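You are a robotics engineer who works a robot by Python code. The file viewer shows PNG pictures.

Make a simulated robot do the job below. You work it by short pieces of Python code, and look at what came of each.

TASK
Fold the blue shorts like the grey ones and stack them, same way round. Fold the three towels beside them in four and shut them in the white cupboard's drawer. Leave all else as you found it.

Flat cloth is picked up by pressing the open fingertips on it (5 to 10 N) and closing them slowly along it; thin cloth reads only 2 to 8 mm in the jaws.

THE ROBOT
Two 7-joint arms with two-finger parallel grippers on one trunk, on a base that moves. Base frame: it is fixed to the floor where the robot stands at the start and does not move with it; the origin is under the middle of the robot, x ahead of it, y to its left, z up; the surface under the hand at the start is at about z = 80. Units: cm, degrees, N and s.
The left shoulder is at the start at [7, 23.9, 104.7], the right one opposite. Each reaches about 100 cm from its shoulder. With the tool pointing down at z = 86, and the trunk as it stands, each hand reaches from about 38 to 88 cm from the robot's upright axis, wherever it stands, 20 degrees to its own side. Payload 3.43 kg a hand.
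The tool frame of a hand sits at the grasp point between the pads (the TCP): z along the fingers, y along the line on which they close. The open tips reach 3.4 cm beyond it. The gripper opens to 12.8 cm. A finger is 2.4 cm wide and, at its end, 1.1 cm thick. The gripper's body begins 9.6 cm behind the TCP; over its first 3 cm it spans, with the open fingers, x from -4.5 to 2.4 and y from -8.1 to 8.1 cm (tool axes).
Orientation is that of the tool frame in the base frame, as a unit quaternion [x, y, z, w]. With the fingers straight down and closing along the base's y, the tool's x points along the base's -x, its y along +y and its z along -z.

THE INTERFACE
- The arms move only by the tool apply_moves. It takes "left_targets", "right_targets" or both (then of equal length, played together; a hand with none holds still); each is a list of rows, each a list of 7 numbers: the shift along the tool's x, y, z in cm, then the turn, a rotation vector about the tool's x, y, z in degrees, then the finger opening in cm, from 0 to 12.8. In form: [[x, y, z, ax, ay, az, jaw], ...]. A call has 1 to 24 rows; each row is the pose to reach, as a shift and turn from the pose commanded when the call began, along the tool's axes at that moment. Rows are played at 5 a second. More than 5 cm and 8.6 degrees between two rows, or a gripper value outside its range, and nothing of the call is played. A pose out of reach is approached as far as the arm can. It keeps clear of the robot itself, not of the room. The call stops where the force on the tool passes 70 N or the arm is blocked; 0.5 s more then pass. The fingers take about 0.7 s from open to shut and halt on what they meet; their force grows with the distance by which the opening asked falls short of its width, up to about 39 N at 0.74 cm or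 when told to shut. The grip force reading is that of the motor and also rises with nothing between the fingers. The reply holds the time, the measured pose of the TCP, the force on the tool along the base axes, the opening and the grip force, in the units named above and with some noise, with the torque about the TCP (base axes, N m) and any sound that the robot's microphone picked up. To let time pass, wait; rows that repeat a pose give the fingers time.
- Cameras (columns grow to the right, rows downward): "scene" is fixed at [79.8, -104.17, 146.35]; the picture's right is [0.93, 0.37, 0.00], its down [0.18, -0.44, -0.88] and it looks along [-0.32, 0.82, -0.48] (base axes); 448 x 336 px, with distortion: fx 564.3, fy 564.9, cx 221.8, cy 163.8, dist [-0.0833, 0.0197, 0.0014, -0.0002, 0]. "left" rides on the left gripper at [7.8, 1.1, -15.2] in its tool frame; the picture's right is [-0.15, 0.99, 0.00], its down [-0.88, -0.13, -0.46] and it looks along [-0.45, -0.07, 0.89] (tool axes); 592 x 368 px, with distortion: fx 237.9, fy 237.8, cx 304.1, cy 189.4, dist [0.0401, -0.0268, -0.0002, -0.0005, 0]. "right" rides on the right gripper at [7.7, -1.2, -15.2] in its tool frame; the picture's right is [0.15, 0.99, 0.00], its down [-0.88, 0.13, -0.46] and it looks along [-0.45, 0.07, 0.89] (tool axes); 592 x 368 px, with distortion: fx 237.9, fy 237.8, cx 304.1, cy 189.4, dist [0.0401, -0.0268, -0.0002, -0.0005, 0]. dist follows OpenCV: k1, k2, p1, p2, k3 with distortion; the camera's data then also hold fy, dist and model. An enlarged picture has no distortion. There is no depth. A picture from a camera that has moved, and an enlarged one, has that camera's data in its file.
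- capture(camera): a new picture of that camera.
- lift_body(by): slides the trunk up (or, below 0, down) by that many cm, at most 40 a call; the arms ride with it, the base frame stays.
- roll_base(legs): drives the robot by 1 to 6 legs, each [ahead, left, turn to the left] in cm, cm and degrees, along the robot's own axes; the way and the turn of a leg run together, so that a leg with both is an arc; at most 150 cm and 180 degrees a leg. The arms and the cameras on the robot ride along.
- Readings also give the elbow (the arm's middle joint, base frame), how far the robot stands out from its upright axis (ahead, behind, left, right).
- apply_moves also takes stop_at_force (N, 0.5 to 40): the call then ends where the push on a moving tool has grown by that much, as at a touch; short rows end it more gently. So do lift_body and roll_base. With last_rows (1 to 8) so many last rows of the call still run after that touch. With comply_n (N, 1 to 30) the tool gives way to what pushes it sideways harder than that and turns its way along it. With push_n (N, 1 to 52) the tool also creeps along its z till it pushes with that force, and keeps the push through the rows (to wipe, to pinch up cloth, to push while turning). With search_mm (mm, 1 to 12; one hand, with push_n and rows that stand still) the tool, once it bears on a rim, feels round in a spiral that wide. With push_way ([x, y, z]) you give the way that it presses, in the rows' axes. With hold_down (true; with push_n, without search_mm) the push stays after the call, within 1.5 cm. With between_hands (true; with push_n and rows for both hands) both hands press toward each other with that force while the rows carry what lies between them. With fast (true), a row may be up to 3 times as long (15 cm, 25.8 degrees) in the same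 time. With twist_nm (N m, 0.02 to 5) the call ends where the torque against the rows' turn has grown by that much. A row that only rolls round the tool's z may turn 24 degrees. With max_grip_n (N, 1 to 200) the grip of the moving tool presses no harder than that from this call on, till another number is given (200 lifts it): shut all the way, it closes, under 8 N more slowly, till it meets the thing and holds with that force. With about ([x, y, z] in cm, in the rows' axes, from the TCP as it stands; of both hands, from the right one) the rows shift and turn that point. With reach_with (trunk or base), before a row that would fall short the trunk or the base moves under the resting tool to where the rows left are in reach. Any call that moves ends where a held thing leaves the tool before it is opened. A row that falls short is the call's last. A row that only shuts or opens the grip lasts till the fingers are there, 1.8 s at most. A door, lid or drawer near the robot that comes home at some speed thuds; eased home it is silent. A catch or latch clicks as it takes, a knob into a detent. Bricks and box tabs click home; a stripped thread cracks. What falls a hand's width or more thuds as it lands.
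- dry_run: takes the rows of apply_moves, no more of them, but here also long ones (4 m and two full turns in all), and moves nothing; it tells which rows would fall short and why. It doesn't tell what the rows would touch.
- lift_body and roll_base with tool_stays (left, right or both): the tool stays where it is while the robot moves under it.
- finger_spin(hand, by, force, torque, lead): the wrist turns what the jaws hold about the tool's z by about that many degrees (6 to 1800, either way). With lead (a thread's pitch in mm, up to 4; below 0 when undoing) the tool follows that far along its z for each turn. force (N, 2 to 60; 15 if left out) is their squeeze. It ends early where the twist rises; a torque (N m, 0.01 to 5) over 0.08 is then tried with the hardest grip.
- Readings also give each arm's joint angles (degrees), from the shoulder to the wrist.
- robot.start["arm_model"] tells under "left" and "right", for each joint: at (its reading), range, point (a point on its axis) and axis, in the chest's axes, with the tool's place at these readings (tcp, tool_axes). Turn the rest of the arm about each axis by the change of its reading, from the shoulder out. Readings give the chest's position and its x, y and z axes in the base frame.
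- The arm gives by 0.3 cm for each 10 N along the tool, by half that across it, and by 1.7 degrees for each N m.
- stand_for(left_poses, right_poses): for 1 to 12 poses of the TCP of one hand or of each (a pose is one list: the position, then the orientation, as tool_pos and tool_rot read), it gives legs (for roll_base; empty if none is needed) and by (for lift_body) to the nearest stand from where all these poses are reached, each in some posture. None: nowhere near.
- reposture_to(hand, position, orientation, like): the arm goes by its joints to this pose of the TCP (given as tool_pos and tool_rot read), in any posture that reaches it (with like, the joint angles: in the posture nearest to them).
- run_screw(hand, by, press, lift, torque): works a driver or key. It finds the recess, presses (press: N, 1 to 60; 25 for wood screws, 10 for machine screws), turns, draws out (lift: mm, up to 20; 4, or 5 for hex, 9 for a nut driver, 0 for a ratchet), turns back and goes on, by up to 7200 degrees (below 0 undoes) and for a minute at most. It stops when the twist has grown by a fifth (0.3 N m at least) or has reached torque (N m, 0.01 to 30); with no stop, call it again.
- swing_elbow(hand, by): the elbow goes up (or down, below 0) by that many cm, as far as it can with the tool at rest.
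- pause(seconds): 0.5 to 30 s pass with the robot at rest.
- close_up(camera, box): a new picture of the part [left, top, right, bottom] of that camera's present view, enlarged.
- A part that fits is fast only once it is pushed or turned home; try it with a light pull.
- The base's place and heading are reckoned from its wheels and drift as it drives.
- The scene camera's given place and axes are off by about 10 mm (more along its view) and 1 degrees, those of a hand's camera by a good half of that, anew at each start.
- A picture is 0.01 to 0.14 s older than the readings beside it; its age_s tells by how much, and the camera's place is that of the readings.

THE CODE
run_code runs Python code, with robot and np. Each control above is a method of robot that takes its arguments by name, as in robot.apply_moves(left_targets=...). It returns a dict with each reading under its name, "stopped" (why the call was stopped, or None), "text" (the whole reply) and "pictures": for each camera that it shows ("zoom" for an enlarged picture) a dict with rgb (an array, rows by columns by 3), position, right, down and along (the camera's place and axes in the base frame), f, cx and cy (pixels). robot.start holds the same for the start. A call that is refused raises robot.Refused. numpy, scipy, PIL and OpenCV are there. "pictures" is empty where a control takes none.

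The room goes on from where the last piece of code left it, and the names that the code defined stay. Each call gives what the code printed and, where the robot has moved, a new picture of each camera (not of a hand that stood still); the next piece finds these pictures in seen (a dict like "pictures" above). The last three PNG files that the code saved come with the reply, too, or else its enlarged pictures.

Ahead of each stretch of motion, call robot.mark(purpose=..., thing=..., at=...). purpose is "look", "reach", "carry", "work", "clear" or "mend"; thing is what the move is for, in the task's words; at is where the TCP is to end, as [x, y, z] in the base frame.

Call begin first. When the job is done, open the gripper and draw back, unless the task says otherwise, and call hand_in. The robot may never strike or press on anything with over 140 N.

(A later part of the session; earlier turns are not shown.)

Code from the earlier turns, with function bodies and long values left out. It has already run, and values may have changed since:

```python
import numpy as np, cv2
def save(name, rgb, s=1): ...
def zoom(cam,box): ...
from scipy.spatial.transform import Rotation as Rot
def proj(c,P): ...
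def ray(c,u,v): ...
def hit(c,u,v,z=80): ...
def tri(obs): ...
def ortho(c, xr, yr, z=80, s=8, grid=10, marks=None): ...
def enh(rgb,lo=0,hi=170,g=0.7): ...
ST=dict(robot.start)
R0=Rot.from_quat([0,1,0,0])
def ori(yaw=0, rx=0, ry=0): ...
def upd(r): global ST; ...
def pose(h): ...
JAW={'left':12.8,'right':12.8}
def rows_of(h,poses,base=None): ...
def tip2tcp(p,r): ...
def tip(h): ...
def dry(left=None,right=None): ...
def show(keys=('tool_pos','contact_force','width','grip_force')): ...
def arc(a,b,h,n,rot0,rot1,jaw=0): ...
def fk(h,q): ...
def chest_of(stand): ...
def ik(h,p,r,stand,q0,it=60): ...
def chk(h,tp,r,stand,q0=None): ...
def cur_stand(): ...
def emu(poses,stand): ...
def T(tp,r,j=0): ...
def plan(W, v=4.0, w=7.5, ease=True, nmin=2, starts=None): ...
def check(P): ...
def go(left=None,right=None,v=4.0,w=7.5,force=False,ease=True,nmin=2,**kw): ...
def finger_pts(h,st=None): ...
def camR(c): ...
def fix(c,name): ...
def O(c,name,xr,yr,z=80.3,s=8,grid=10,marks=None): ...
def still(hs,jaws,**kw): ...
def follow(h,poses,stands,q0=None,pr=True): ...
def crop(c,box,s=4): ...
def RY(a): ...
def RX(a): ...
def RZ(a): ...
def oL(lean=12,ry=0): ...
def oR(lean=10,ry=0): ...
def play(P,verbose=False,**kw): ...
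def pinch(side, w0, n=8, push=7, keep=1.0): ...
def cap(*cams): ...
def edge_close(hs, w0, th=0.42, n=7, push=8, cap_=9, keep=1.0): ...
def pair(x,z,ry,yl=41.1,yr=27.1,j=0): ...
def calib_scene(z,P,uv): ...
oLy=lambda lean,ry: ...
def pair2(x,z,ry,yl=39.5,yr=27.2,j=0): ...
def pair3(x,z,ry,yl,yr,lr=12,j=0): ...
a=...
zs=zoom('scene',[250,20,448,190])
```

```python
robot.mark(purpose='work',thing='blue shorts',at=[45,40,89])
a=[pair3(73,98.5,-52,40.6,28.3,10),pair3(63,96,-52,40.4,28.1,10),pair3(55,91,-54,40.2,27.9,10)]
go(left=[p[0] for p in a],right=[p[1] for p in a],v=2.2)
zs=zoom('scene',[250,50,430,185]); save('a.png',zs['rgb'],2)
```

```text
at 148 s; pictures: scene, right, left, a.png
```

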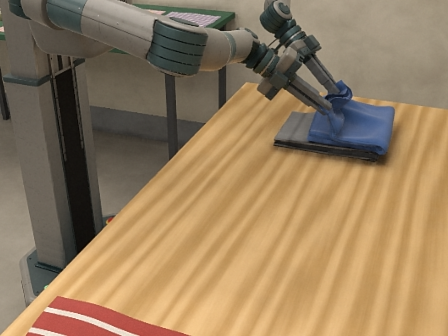

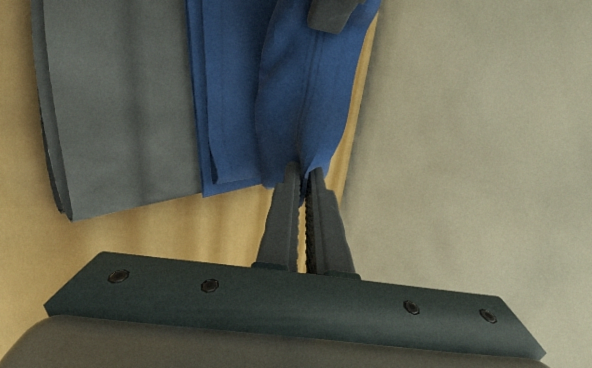

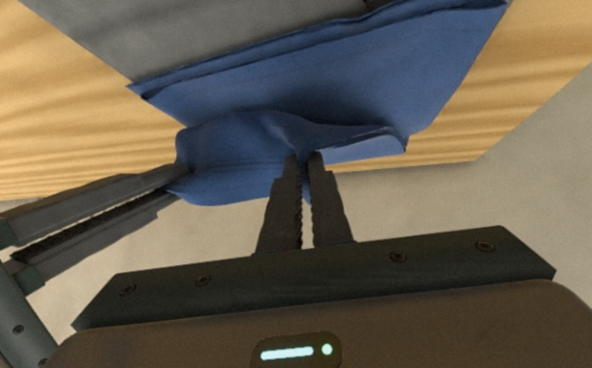

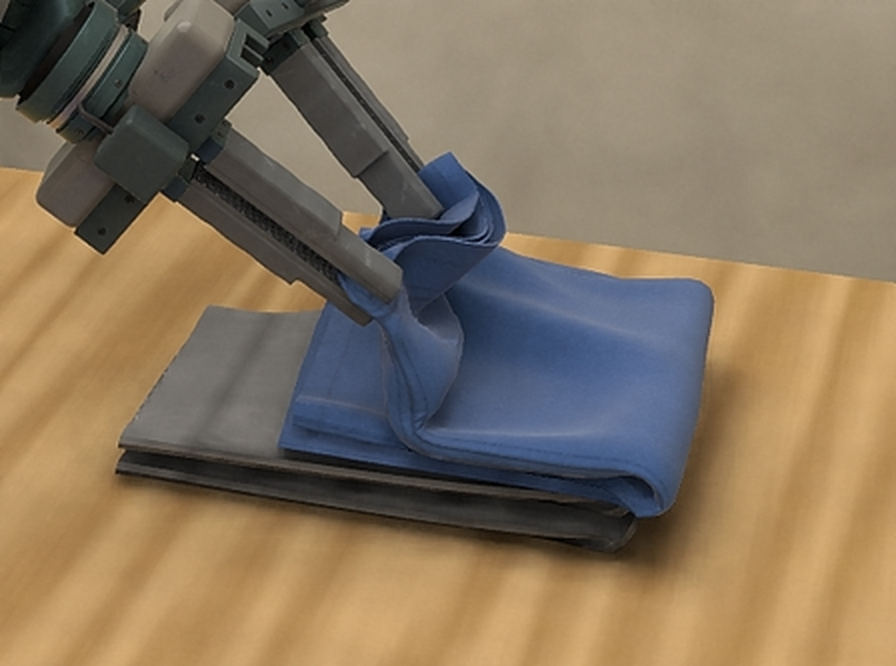

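```python
a=[pair3(50.5,87.5,-55,40.0,27.7,10),pair3(46.6,85.3,-56,39.8,27.4,9)]
go(left=[p[0] for p in a],right=[p[1] for p in a],v=1.6); show()
zs=zoom('scene',[250,50,430,185]); save('a.png',zs['rgb'],2)
```

```text
left tool_pos=[44.05, 40.35, 87.42] contact_force=[1.1, 1.7, 3.2] width=0.73 grip_force=7.0 tip [46.6 39.8 85.3]
right tool_pos=[43.86, 26.84, 87.2] contact_force=[0.3, -0.2, 0.0] width=0.65 grip_force=24.4 tip [46.6 27.4 85.3]
t 150.1 stopped None base [-16.89, 24.35, 0.4] chest [-16.46, 24.43, 121.25]
at 150 s; pictures: scene, right, left, a.png
```

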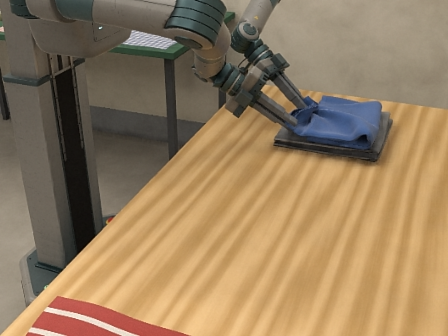

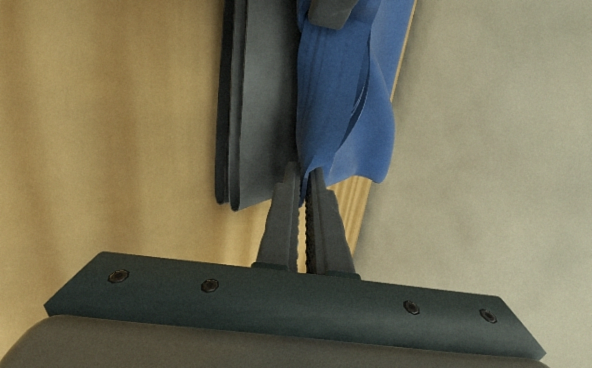

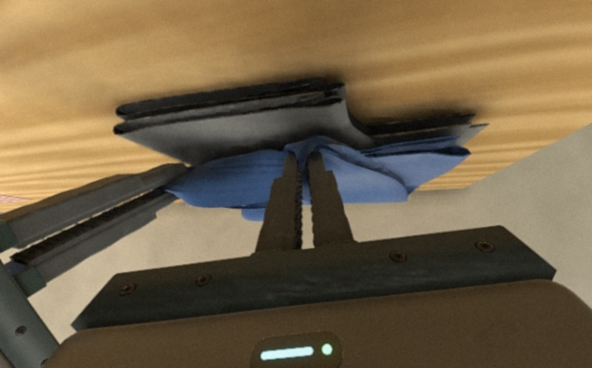

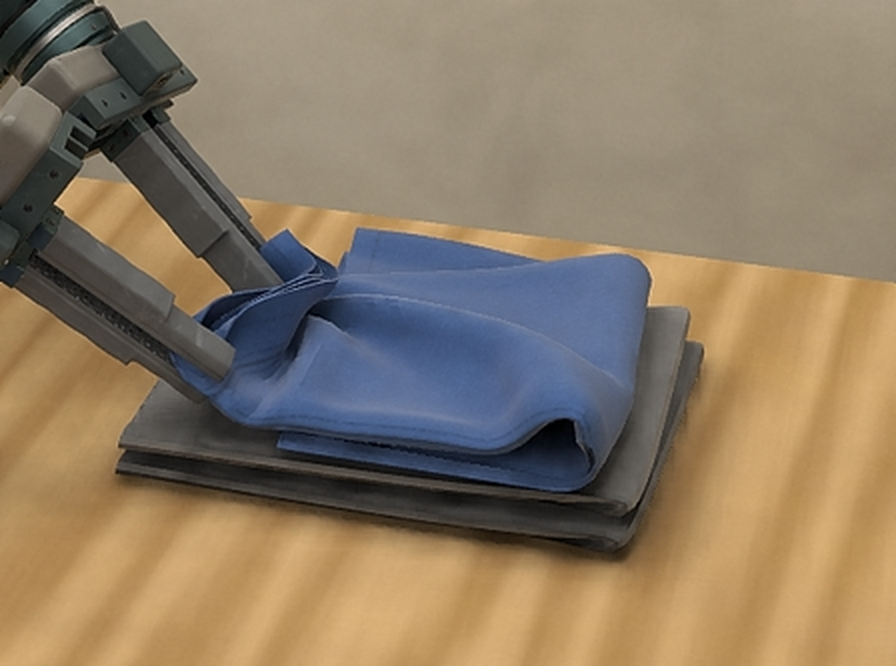

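```python
robot.mark(purpose='clear',thing='blue shorts',at=[38,40,98])
a=[pair3(46.3,85.9,-56,40.6,27.4,9,3.0),pair3(45.5,86,-56,41.2,27.2,9,3.6),pair3(40,86.5,-50,41.5,27,9,3.6),pair3(40,96,-25,43,25,9,3.6)]
go(left=[p[0] for p in a],right=[p[1] for p in a],v=2.5); show()
zs=zoom('scene',[250,50,430,185]); save('a.png',zs['rgb'],2)
```

```text
left tool_pos=[38.96, 43.56, 99.15] contact_force=[-0.9, -0.7, 0.6] width=3.64 grip_force=0.0 tip [40. 43. 96.]
right tool_pos=[38.65, 24.51, 99.07] contact_force=[-0.8, 0.5, -0.6] width=3.64 grip_force=0.0 tip [40.1 25.  96. ]
t 152.7 stopped None base [-16.89, 24.35, 0.4] chest [-16.47, 24.43, 121.08]
at 153 s; pictures: scene, right, left, a.png
```

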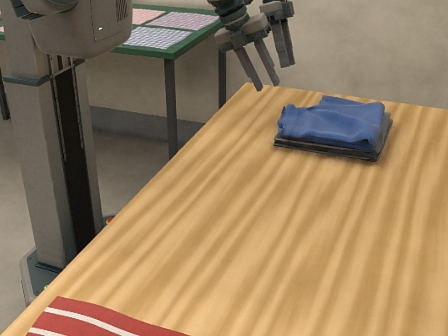

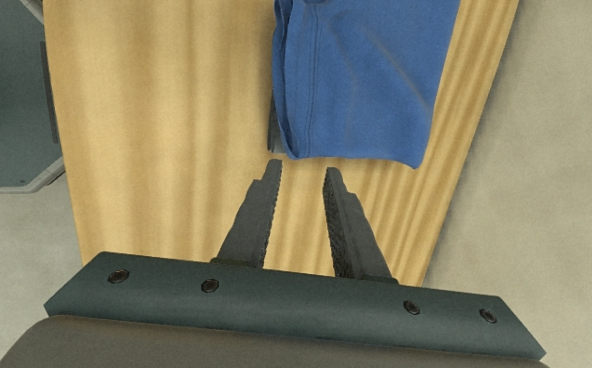

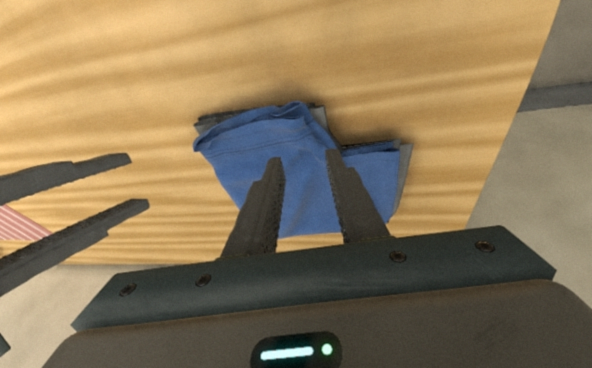

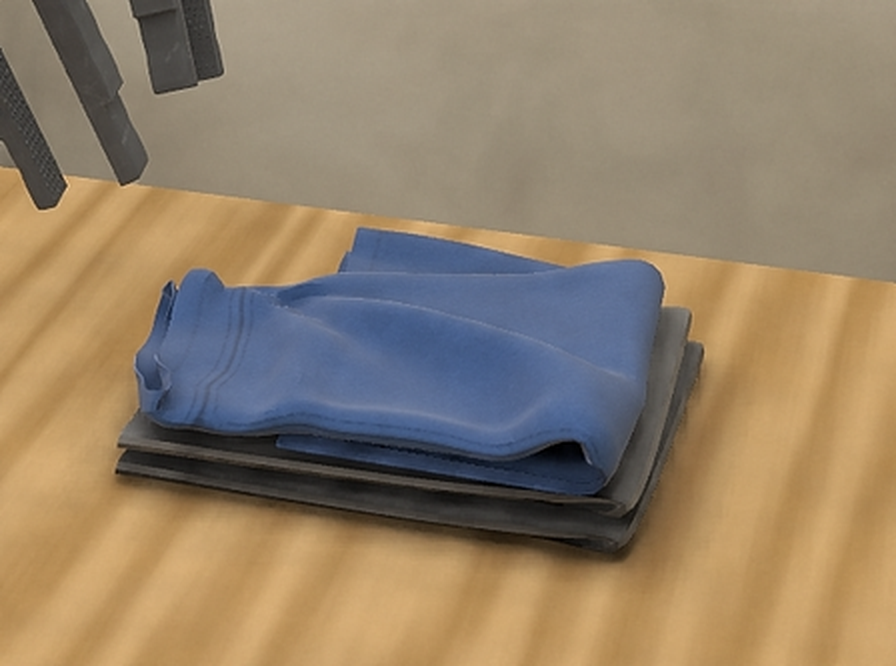

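```python
S15=dict(seen)
zl=zoom('left',[180,80,430,250]); zr=zoom('right',[250,0,480,190]); save('a.png',zl['rgb'],2); save('b.png',zr['rgb'],2)
save('c.png',np.hstack([O(S15['left'],'left',(36,76),(18,60),z=83.5,s=14,grid=2),O(S15['right'],'right',(36,76),(18,60),z=83.5,s=14,grid=2)]))
```

```text
at 153 s; pictures: a.png, b.png, c.png
```

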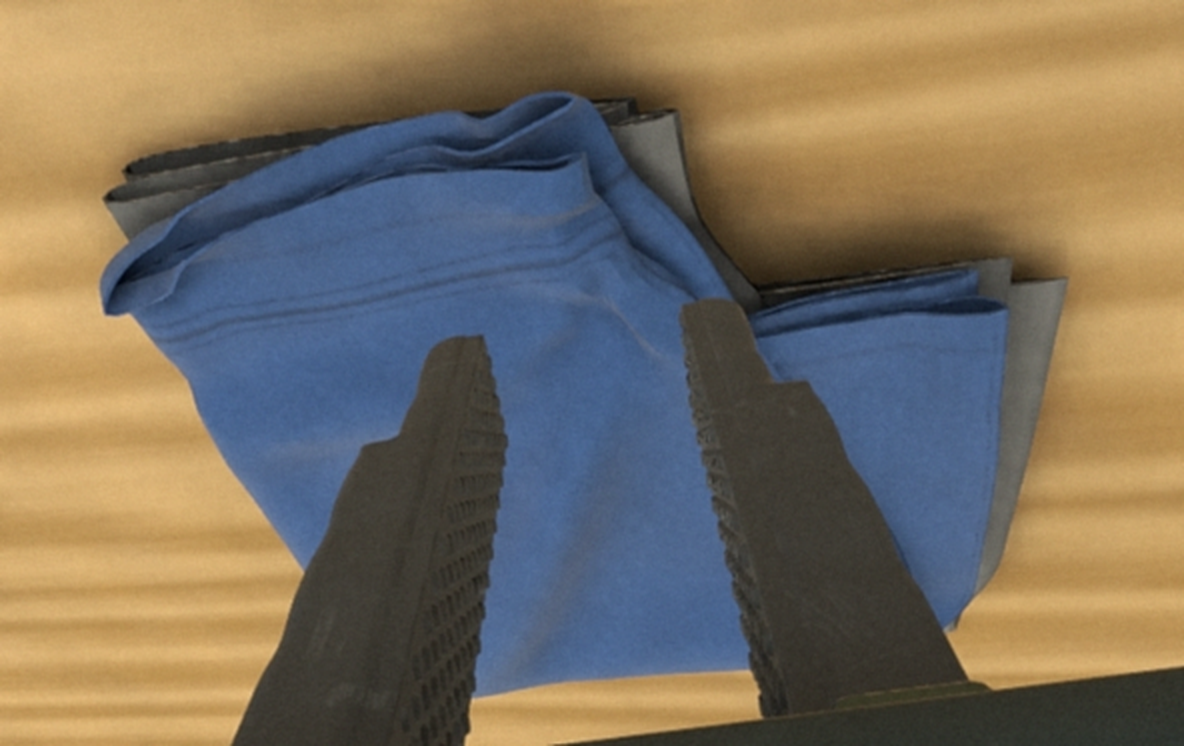

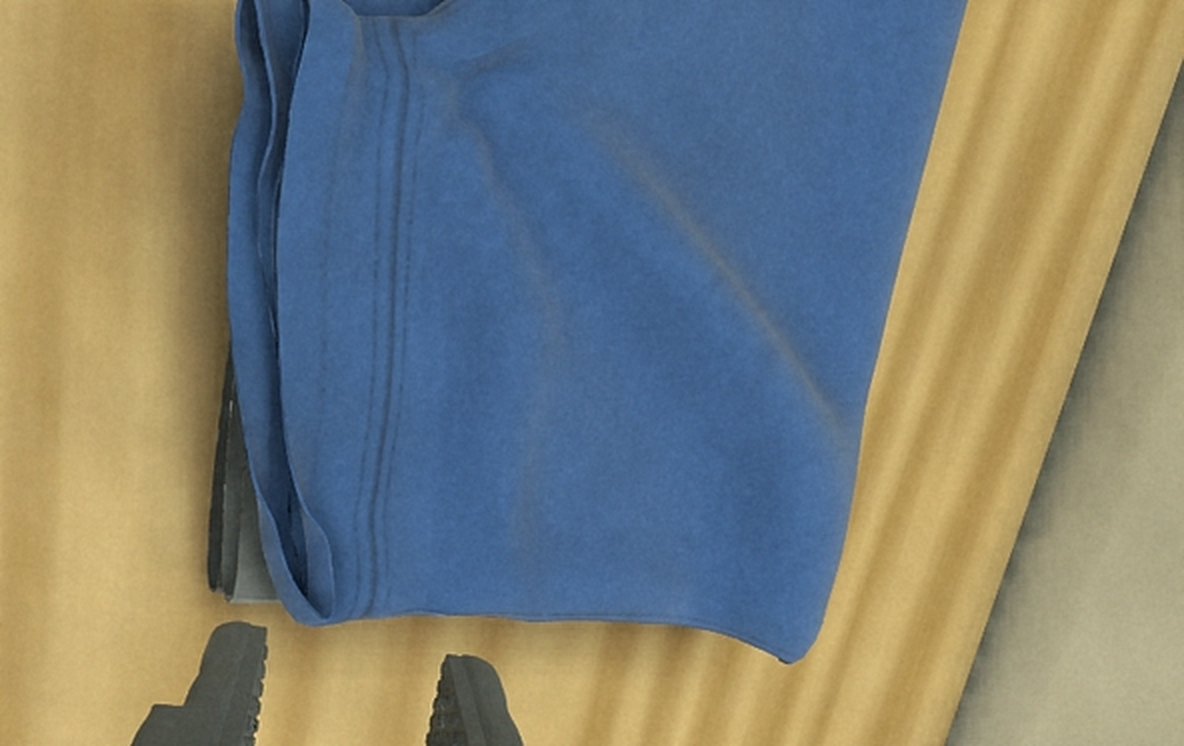

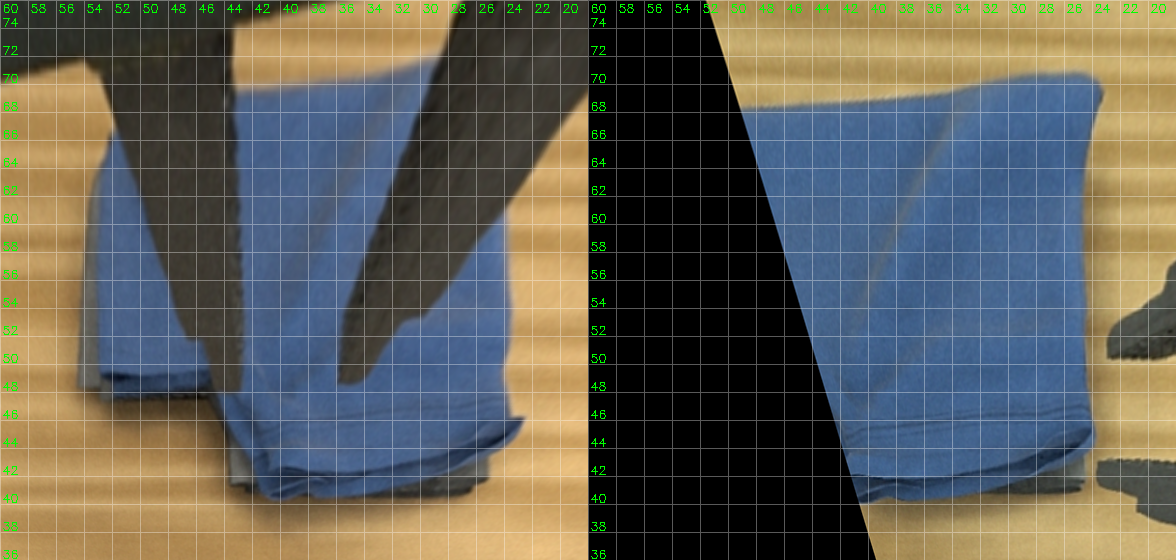

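```python
robot.mark(purpose='work',thing='blue shorts',at=[64,44,87])
oLp=lambda ry: RY(ry)*R0
go(left=[([56,44.5,94],oLp(-20),9),([65.3,44.5,87.5],oLp(-20),9),([65.3,44.5,85],oLp(-20),9)],right=[([56,26.5,94],oR(8,-22),0.4),([65.3,27.3,87.5],oR(8,-22),0),([65.3,27.3,85],oR(8,-22),0)],v=3.5)
go(left=[([65.3,44.5,83.3],oLp(-20),9)],right=[([65.3,27.3,83.4],oR(8,-22),0)],v=0.6,stop_at_force=6); show()
zs=zoom('scene',[250,50,430,185]); save('a.png',zs['rgb'],2)
```

```text
["stopped in row 4 (left hand): the force on the tool changed by as much as was asked; the commanded pose now lies on the row's line, as far along as the tool got"]
STOPPED stopped in row 4 (left hand): the force on the tool changed by as much as was asked; the commanded pose now lies on the row's line, as far along as the tool got
left tool_pos=[64.17, 44.51, 87.82] contact_force=[0.1, 0.9, 3.7] width=9.1 grip_force=0.2 tip [65.3 44.5 84.6]
right tool_pos=[64.04, 26.86, 87.64] contact_force=[-0.8, -0.2, 2.3] width=0.0 grip_force=30.5 tip [65.3 27.3 84.5]
t 156.9 stopped stopped in row 4 (left hand): the force on the tool changed by as much as was asked; the commanded pose now lies on the row's line, as far along as the tool got base [-16.89, 24.35, 0.4] chest [-16.41, 24.4, 121.4]
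at 157 s; pictures: scene, right, left, a.png
```

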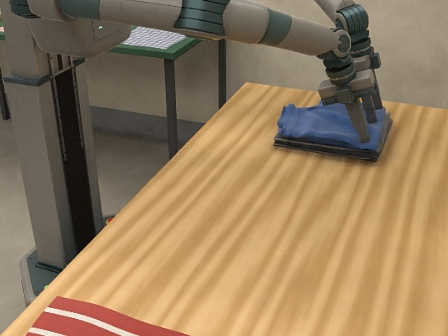

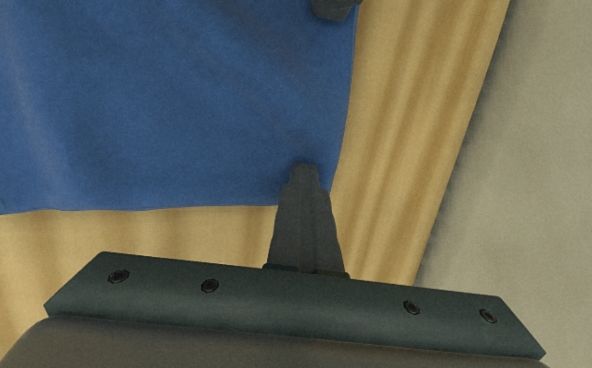

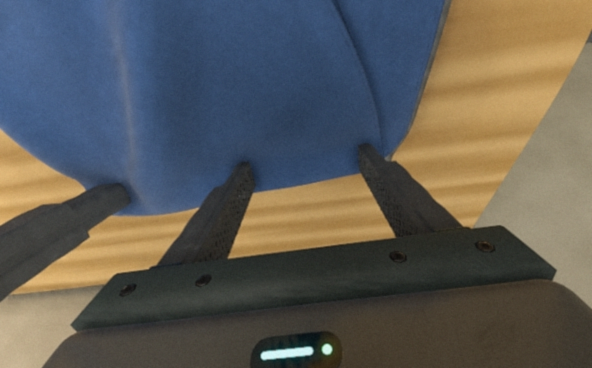

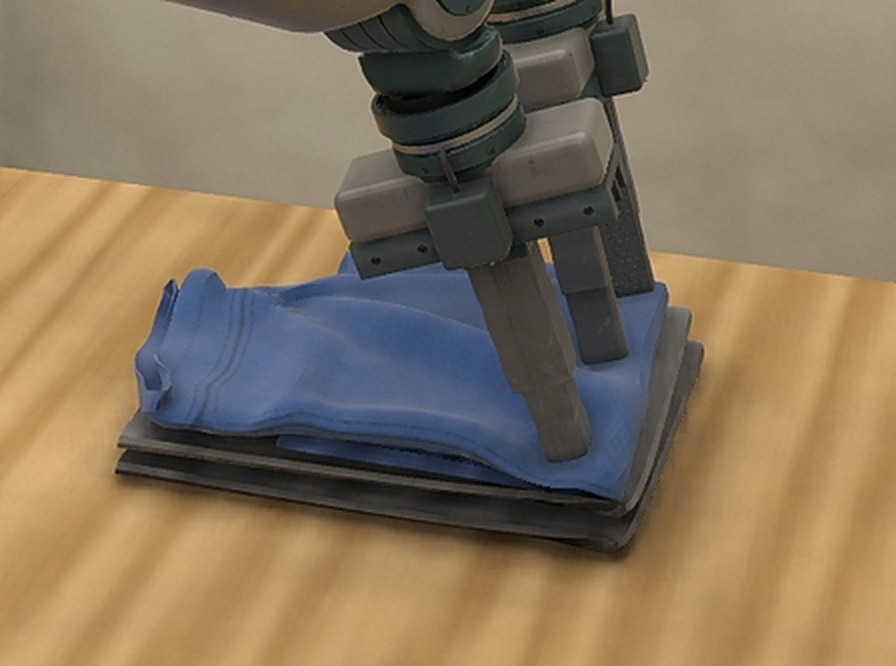

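```python
go(left=[([64,43.5,88],oLp(-18),5),([52,39.5,88],RX(-8)*oLp(-10),1),([48,39.6,85],RX(-8)*oLp(-8),1),([44.2,40.2,84.3],RX(-8)*oLp(-8),1)],right=[([64,27.3,88],oR(8,-18),0),([52,27,88],oR(10,-10),0),([48,26.8,85],oR(10,-8),0),([44.2,26.6,84.3],oR(10,-8),0)],v=2.8)
go(left=[([43.4,40.4,83.2],RX(-8)*oLp(-8),1)],right=[([43.4,26.6,83.2],oR(10,-8),0)],v=0.5,stop_at_force=5); show()
robot.mark(purpose='clear',thing='blue shorts',at=[42,42,101])
go(left=[([43,40.6,88],RX(-8)*oLp(-8),1),([43,42,98],oLp(-8),4)],right=[([43,26.4,88],oR(10,-8),0),([43,20,98],ori(yaw=-60,rx=5),4)],v=4)
zs=zoom('scene',[250,50,430,185]); save('a.png',zs['rgb'],2)
```

```text
["stopped in row 4 (left hand): the force on the tool changed by as much as was asked; the commanded pose now lies on the row's line, as far along as the tool got"]
STOPPED stopped in row 4 (left hand): the force on the tool changed by as much as was asked; the commanded pose now lies on the row's line, as far along as the tool got
left tool_pos=[43.49, 40.73, 87.47] contact_force=[-0.8, -1.2, 3.5] width=1.01 grip_force=0.1 tip [43.9 40.3 84.1]
right tool_pos=[43.45, 25.94, 87.27] contact_force=[-1.1, 0.6, 0.5] width=0.0 grip_force=30.4 tip [43.9 26.5 84. ]
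t 161.0 stopped stopped in row 4 (left hand): the force on the tool changed by as much as was asked; the commanded pose now lies on the row's line, as far along as the tool got base [-16.89, 24.35, 0.5] chest [-16.45, 24.39, 121.38]
at 163 s; pictures: scene, right, left, a.png
```

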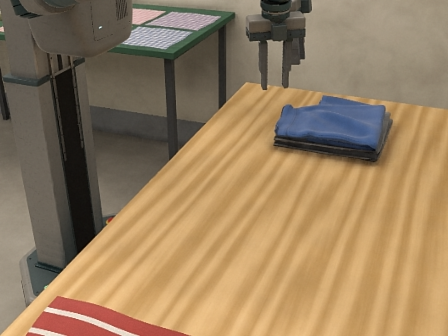

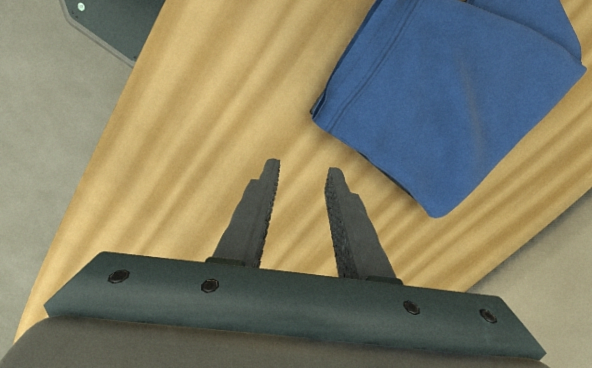

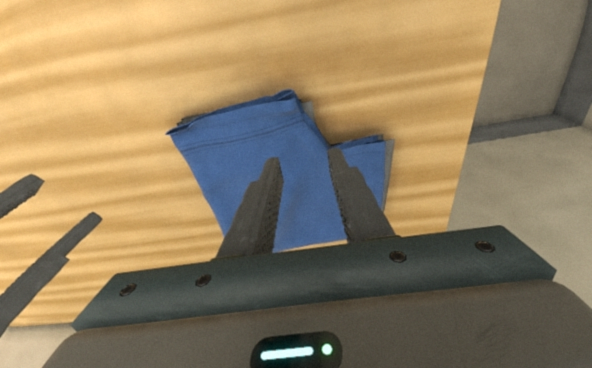

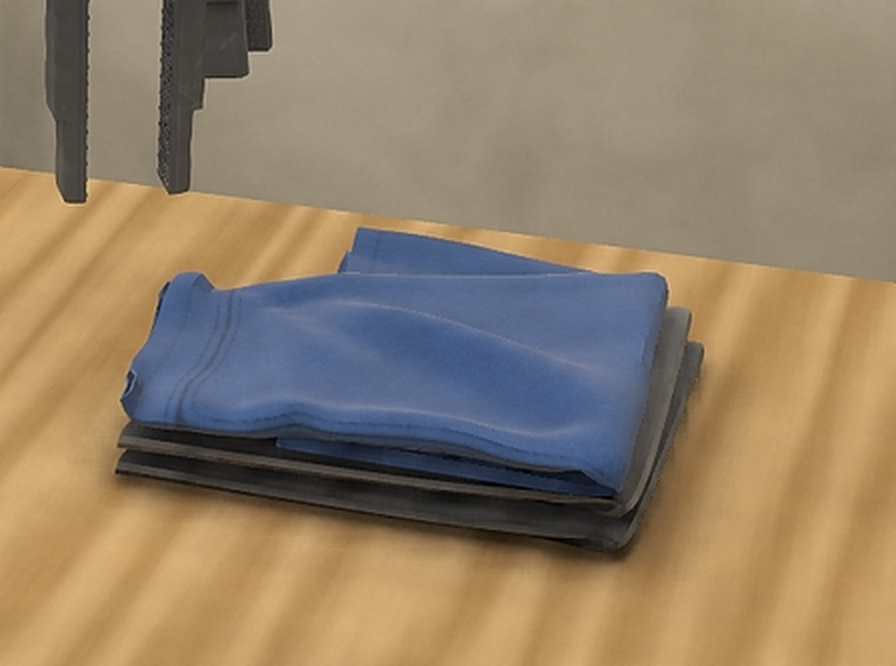

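```python
robot.mark(purpose='reach',thing='red towel',at=[73,-47,88])
r=upd(robot.roll_base(legs=[[11,-87,-0.5]])); show()
```

```text
left tool_pos=[53.58, -45.24, 101.34] contact_force=[0.5, -0.2, 0.3] width=4.03 grip_force=0.2 tip [ 54.  -45.2  98. ]
right tool_pos=[53.86, -67.52, 101.4] contact_force=[-0.2, 0.4, -0.7] width=3.98 grip_force=0.1 tip [ 53.8 -67.2  98. ]
t 167.5 stopped None base [-5.88, -61.91, 0.1] chest [-5.53, -62.21, 121.45]
at 168 s; pictures: scene, right, left
```

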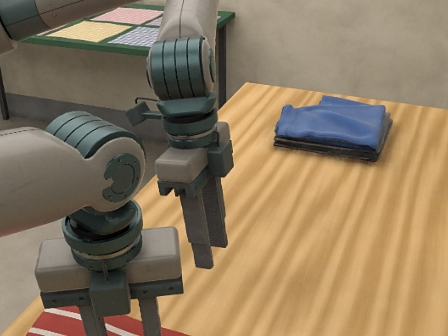

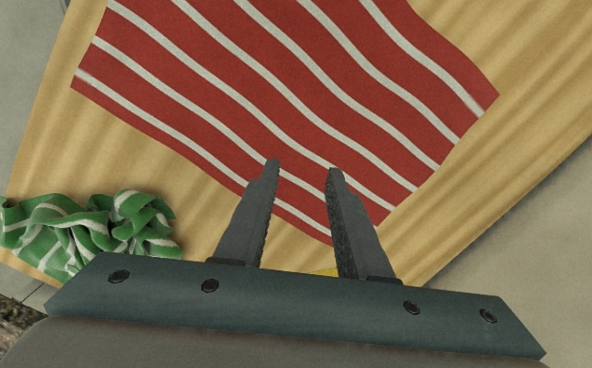

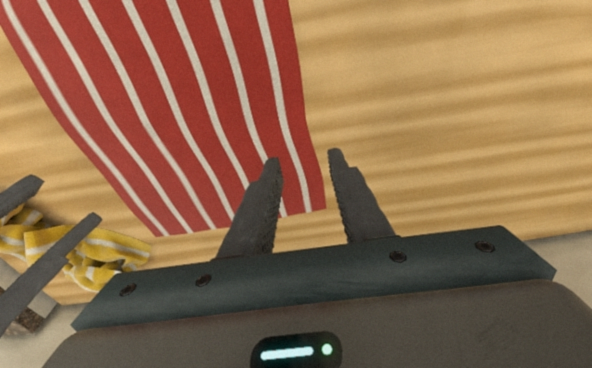

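```python
S16=dict(seen)
save('a.png',np.hstack([O(S16['left'],'left',(15,95),(-115,-38),z=80.2,s=8),O(S16['right'],'right',(15,95),(-115,-38),z=80.2,s=8)]))
```

```text
at 168 s; pictures: a.png
```

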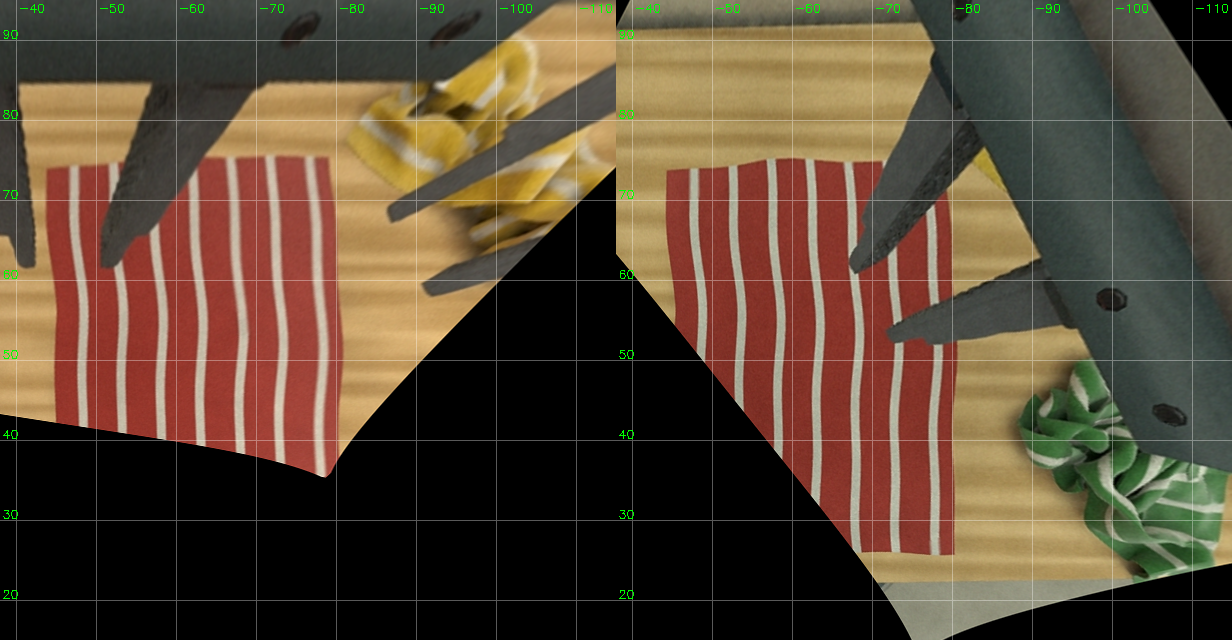

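```python
oY=lambda ry,rx=0: RY(ry)*RX(rx)*R0
go(left=[([66,-46,92],oY(-6),3.4),([72.4,-46.5,84],oY(-5),3.4)],right=[([66,-74,92],RY(-4)*ori(yaw=-22),3.4),([73.7,-76.9,84],oY(-5),3.4)],v=4); show()
def hover_view(name='a.png',z=80.2,r=8,s=30):
    ims=[]
    for h in('left','right'):
        c=cap(h)[h]; t=tip(h); ims.append(O(c,h,(round(t[0])-r,round(t[0])+r),(round(t[1])-r,round(t[1])+r),z=z,s=s,grid=2,marks=finger_pts(h)))
    save(name,np.hstack(ims))
hover_view()
```

```text
left tool_pos=[72.13, -46.4, 87.38] contact_force=[-0.1, 0.0, 1.6] width=3.43 grip_force=0.0 tip [ 72.4 -46.4  84. ]
right tool_pos=[73.4, -76.75, 87.39] contact_force=[-0.8, 0.6, -0.3] width=3.38 grip_force=0.0 tip [ 73.7 -76.8  84. ]
t 170.2 stopped None base [-6.39, -62.08, 0.0] chest [-5.46, -61.98, 121.37]
at 170 s; pictures: scene, right, left, a.png
```

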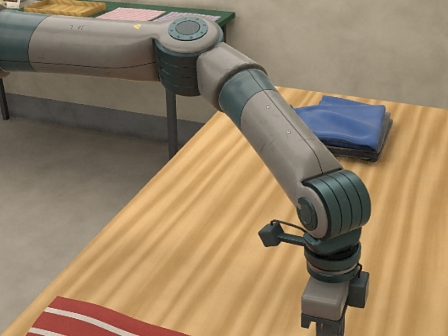

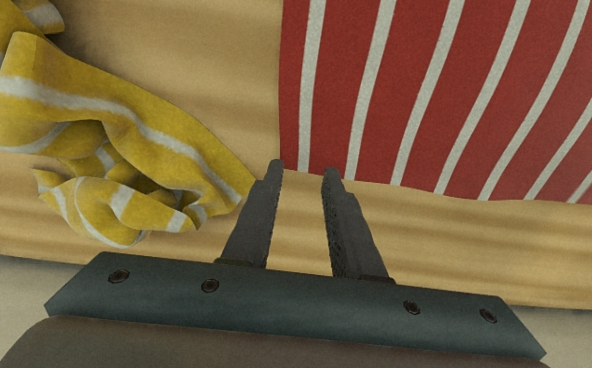

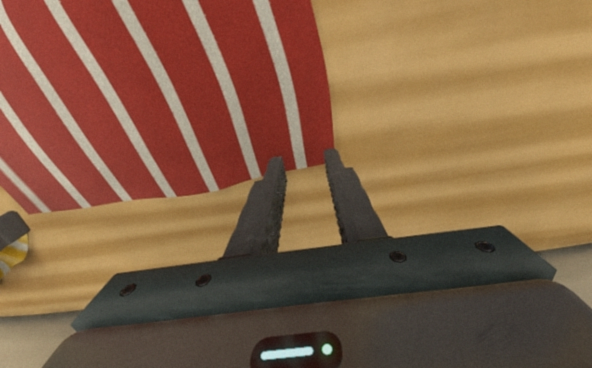

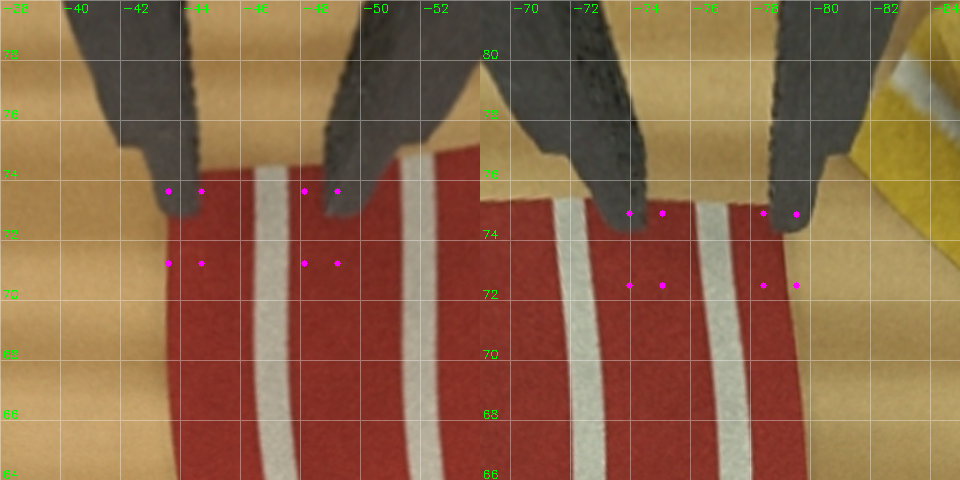

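```python
go(left=[([72.7,-46.3,80.45],oY(-5),3.4)],right=[([73.6,-76.5,80.4],oY(-5),3.4)],v=1.5)
print(ST['left_contact_force'],ST['right_contact_force'])
r=still(['left','right'],[3.4]*6,push_n=7); show()
def pinch(side,w0,n=6,push=7,keep=1.0):
    a={}
    for h,s in side.items():
        js=list(np.linspace(w0,0,n+1)[1:])+[0]
        a[h+'_targets']=[[0,float(keep*s*(w0-max(j,0.4))/2),0,0,0,0.3*(i%2),float(j)] for i,j in enumerate(js)]
    r=upd(robot.apply_moves(**a,push_n=push))
    for h in side: JAW[h]=0
    if r['stopped']: print('STOPPED',r['stopped'])
    return r
if min(ST['left_contact_force'][2],ST['right_contact_force'][2])>4.5:
    pinch({'left':-1,'right':1},3.4); show()
save('a.png',np.hstack([zoom('left',[224,100,384,200])['rgb'],zoom('right',[224,100,384,200])['rgb']]))
```

```text
[0.3, 0.0, 1.3] [-0.5, 0.4, -0.1]
['left_mean force: [0.32, 0.76, 4.08]', 'right_mean force: [-1.58, 0.38, 4.82]']
left tool_pos=[72.46, -46.26, 83.68] contact_force=[-0.2, 1.1, 6.6] width=3.43 grip_force=0.0 tip [ 72.8 -46.2  80.3]
right tool_pos=[73.42, -76.48, 83.54] contact_force=[-2.6, -0.1, 8.1] width=3.38 grip_force=0.1 tip [ 73.7 -76.5  80.2]
t 172.8 stopped None base [-6.39, -62.08, 0.0] chest [-5.65, -61.96, 121.44]
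left tool_pos=[72.48, -47.6, 83.68] contact_force=[-0.1, 1.3, 6.9] width=0.0 grip_force=30.4 tip [ 72.8 -47.6  80.3]
right tool_pos=[73.45, -75.14, 83.55] contact_force=[0.3, -1.7, 7.3] width=0.0 grip_force=25.6 tip [ 73.8 -75.2  80.2]
t 174.5 stopped None base [-6.39, -62.08, 0.0] chest [-5.62, -61.98, 121.44]
at 175 s; pictures: scene, right, left, a.png
```

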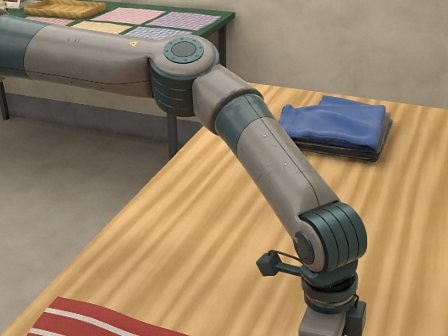

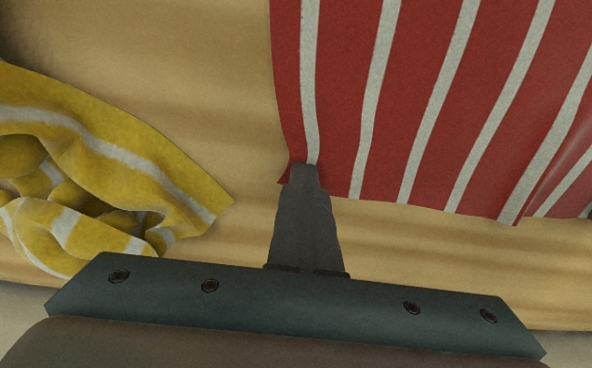

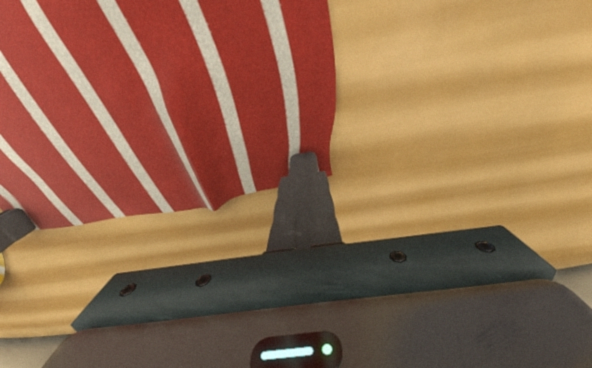

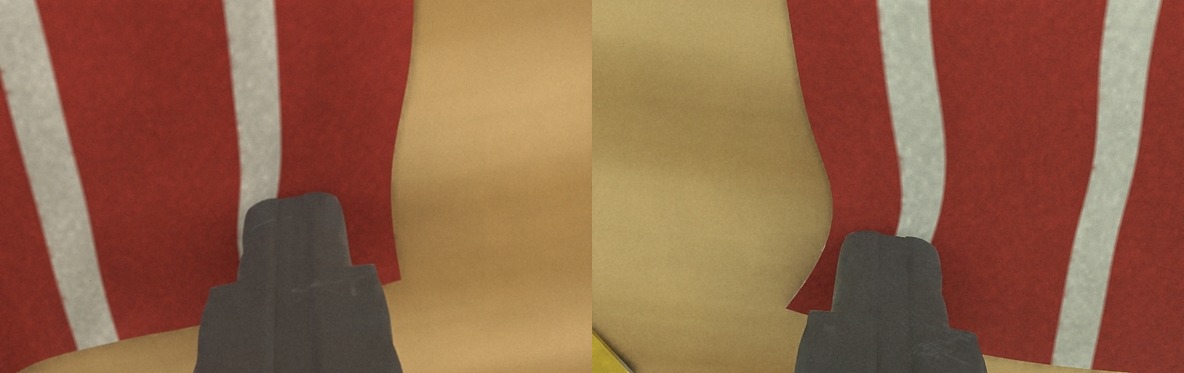

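```python
robot.mark(purpose='mend',thing='red towel',at=[72.7,-48.5,83.7])
go(left=[([72.8,-47.8,81.6],oY(-4),0.6),([72.7,-48.5,81.8],oY(-2),5.5),([72.7,-48.5,80.4],oY(-2),5.5)],right=[([73.8,-75,81.6],oY(-4),0.6),([73.6,-74.4,81.8],oY(-2),5.5),([73.6,-74.4,80.3],oY(-2),5.5)],v=0.8)
r=still(['left','right'],[5.5]*6,push_n=8); show(); print(ST['left_torque'],ST['right_torque'])
save('b.png',np.hstack([zoom('left',[224,100,384,200])['rgb'],zoom('right',[224,100,384,200])['rgb']]))
```

```text
['left_mean force: [0.38, -1.11, 7.19]', 'right_mean force: [-1.59, -0.02, 6.86]']
left tool_pos=[72.53, -48.71, 83.63] contact_force=[0.4, -1.0, 7.7] width=5.46 grip_force=0.0 tip [ 72.7 -48.7  80.2]
right tool_pos=[73.45, -74.25, 83.49] contact_force=[-1.8, -0.3, 8.6] width=5.49 grip_force=0.2 tip [ 73.6 -74.3  80.1]
t 177.8 stopped None base [-6.39, -62.08, 0.0] chest [-5.65, -61.99, 121.44]
[0.18, 0.16, -0.01] [-0.34, 0.07, 0.0]
at 178 s; pictures: scene, right, left, b.png
```

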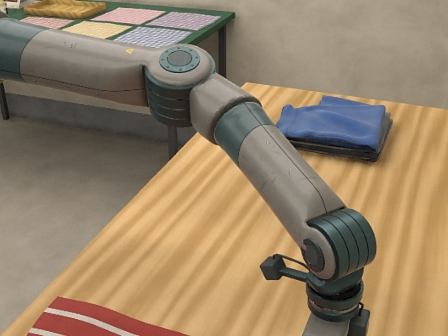

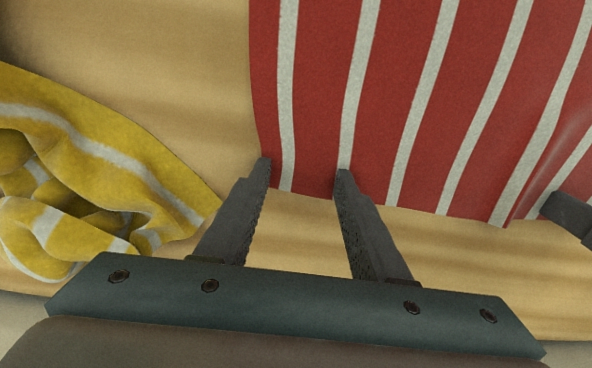

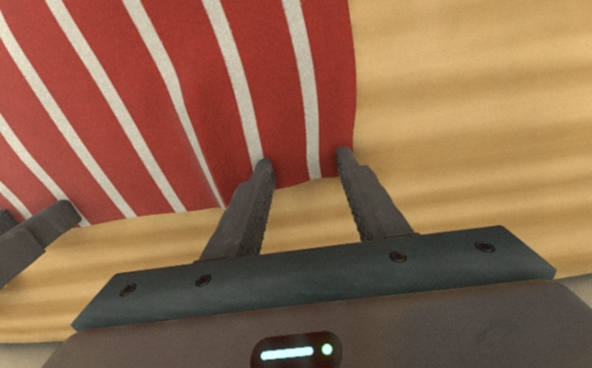

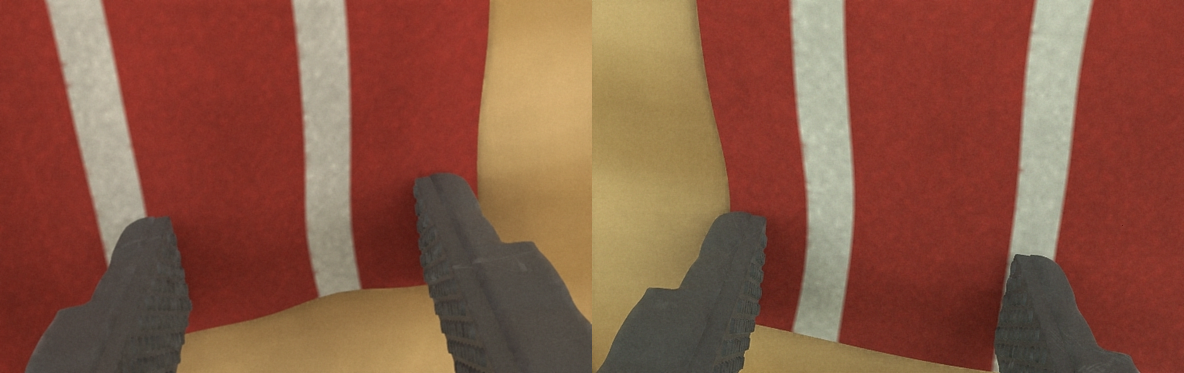

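```python
for h in('left','right'): print(h,'y-axis slope deg',np.degrees(pose(h)[1].as_matrix()[2,1]).round(2))
def roll_tip(d,w,push=8,n=3):
    # d: {hand: degrees about tool x (positive lowers the tool +y finger)}
    a={}
    for h,x in d.items():
        r=Rot.from_rotvec([np.radians(x),0,0]); p=np.array([0,0,3.4])-3.4*r.apply([0,0,1])
        a[h+'_targets']=[[*map(float,p),float(x),0,0,float(w[h] if isinstance(w,dict) else w)]]*n
    return upd(robot.apply_moves(**a,push_n=push))
roll_tip({'left':-0.5,'right':0.6},5.5)
for h in('left','right'): print(h,'y-axis slope deg',np.degrees(pose(h)[1].as_matrix()[2,1]).round(2),ST[h+'_torque'],ST[h+'_contact_force'])
```

```text
left y-axis slope deg 0.0
right y-axis slope deg -0.12
left y-axis slope deg 0.35 [-0.03, 0.14, -0.02] [0.1, -0.2, 8.6]
right y-axis slope deg -0.46 [-0.06, 0.0, 0.06] [-1.8, -0.9, 7.6]
at 179 s; pictures: scene
```

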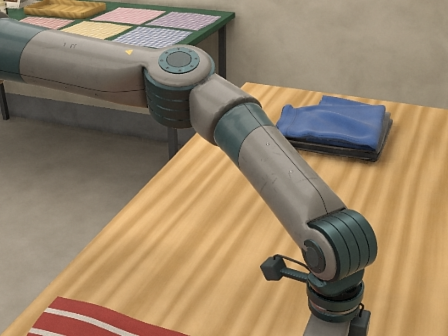

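```python
pinch({'left':-1,'right':1},5.5,n=10,push=8,keep=0.4); show()
save('a.png',np.hstack([zoom('left',[224,100,384,200])['rgb'],zoom('right',[224,100,384,200])['rgb']]))
```

```text
left tool_pos=[72.66, -49.74, 83.98] contact_force=[1.6, -1.2, 10.2] width=0.7 grip_force=16.3 tip [ 72.8 -49.7  80.6]
right tool_pos=[73.44, -73.13, 83.51] contact_force=[0.0, 1.0, 8.9] width=0.6 grip_force=6.4 tip [ 73.6 -73.2  80.1]
t 181.0 stopped None base [-6.39, -62.08, 0.0] chest [-5.65, -61.97, 121.44]
at 181 s; pictures: scene, right, left, a.png
```

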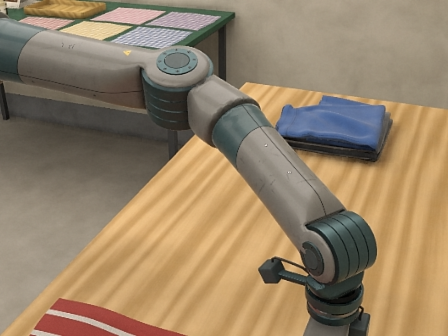

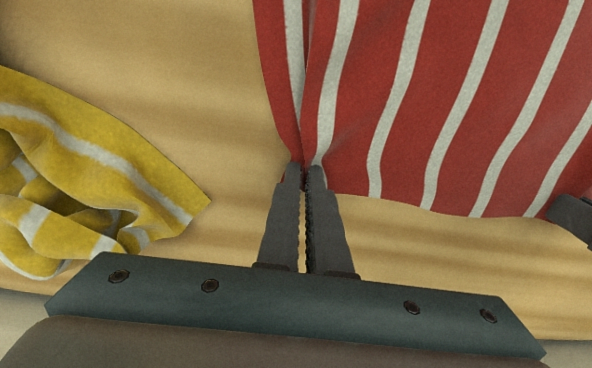

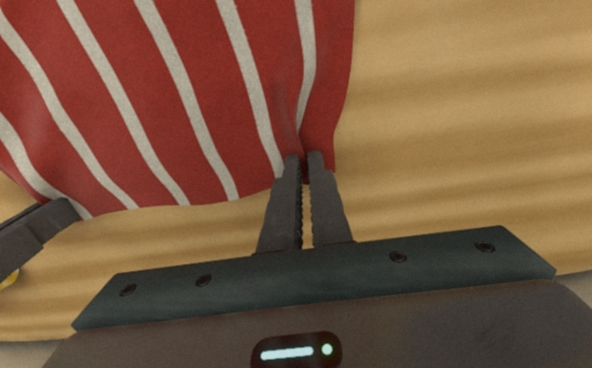

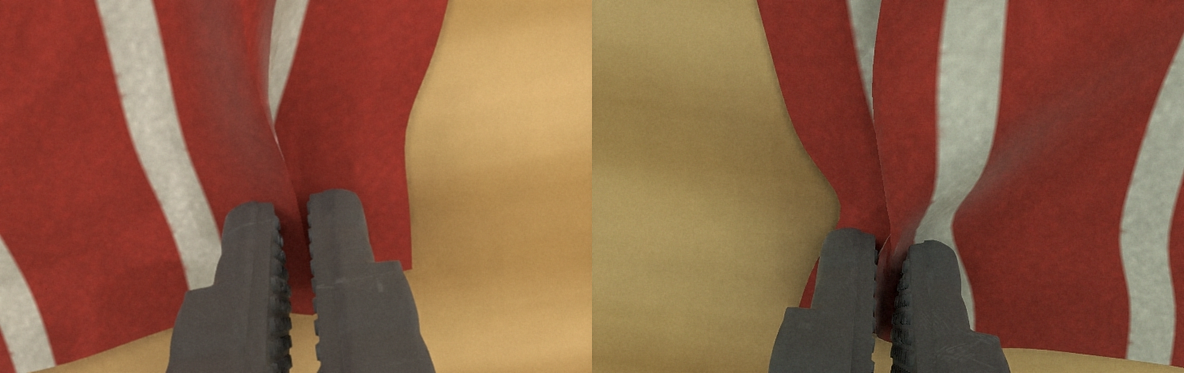

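```python
robot.mark(purpose='work',thing='red towel',at=[24,-49,85])
def tw(x,z,ry,yl=-49.4,yr=-73.6,j=0,dx=0.8): return ([x,yl,z],oY(ry),j),([x+dx,yr,z],oY(ry),j)
def go2(a,**kw): return go(left=[p[0] for p in a],right=[p[1] for p in a],**kw)
go2([tw(72.5,82.5,-3,-49.7,-73.2),tw(70,88.5,-12),tw(64.5,96,-28)],v=2.5); show()
for bx in(-36,):
  for ry in(-60,-72,-82):
    st=(bx,-62,0,121.4); path=[tw(34.5,96,-28),tw(29.5,90,ry*.75),tw(26.5,83,ry),tw(20,86,ry*.9)]
    dry(emu([T(*p[0]) for p in path],st),emu([T(*p[1]) for p in path],st))
```

```text
left tool_pos=[62.78, -49.79, 98.6] contact_force=[0.1, -8.9, 1.0] width=0.26 grip_force=38.8 tip [ 64.4 -49.8  95.6]
right tool_pos=[63.62, -73.43, 98.53] contact_force=[-0.3, 9.3, -0.7] width=0.29 grip_force=38.8 tip [ 65.2 -73.4  95.5]
t 183.5 stopped None base [-6.39, -62.08, 0.0] chest [-5.53, -61.99, 121.42]
right hand would fall short: row 3, 4 (row 3: joint 3, 5 at its end (1 is at the shoulder); short by 2.1 cm and 4.0 degrees; another posture of the arm reaches the last pose; with reach_with the robot looks for a place from which the rows are in reach)
right hand would fall short: row 3, 4 (row 3: joint 3, 5 at its end (1 is at the shoulder); short by 5.9 cm and 12.0 degrees; another posture of the arm reaches the last pose; with reach_with the robot looks for a place from which the rows are in reach)
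right hand would fall short: row 3, 4 (row 3: joint 3, 5 at its end (1 is at the shoulder); short by 8.8 cm and 21.0 degrees; another posture of the arm reaches the last pose; with reach_with the robot looks for a place from which the rows are in reach)
at 184 s; pictures: scene, right, left
```

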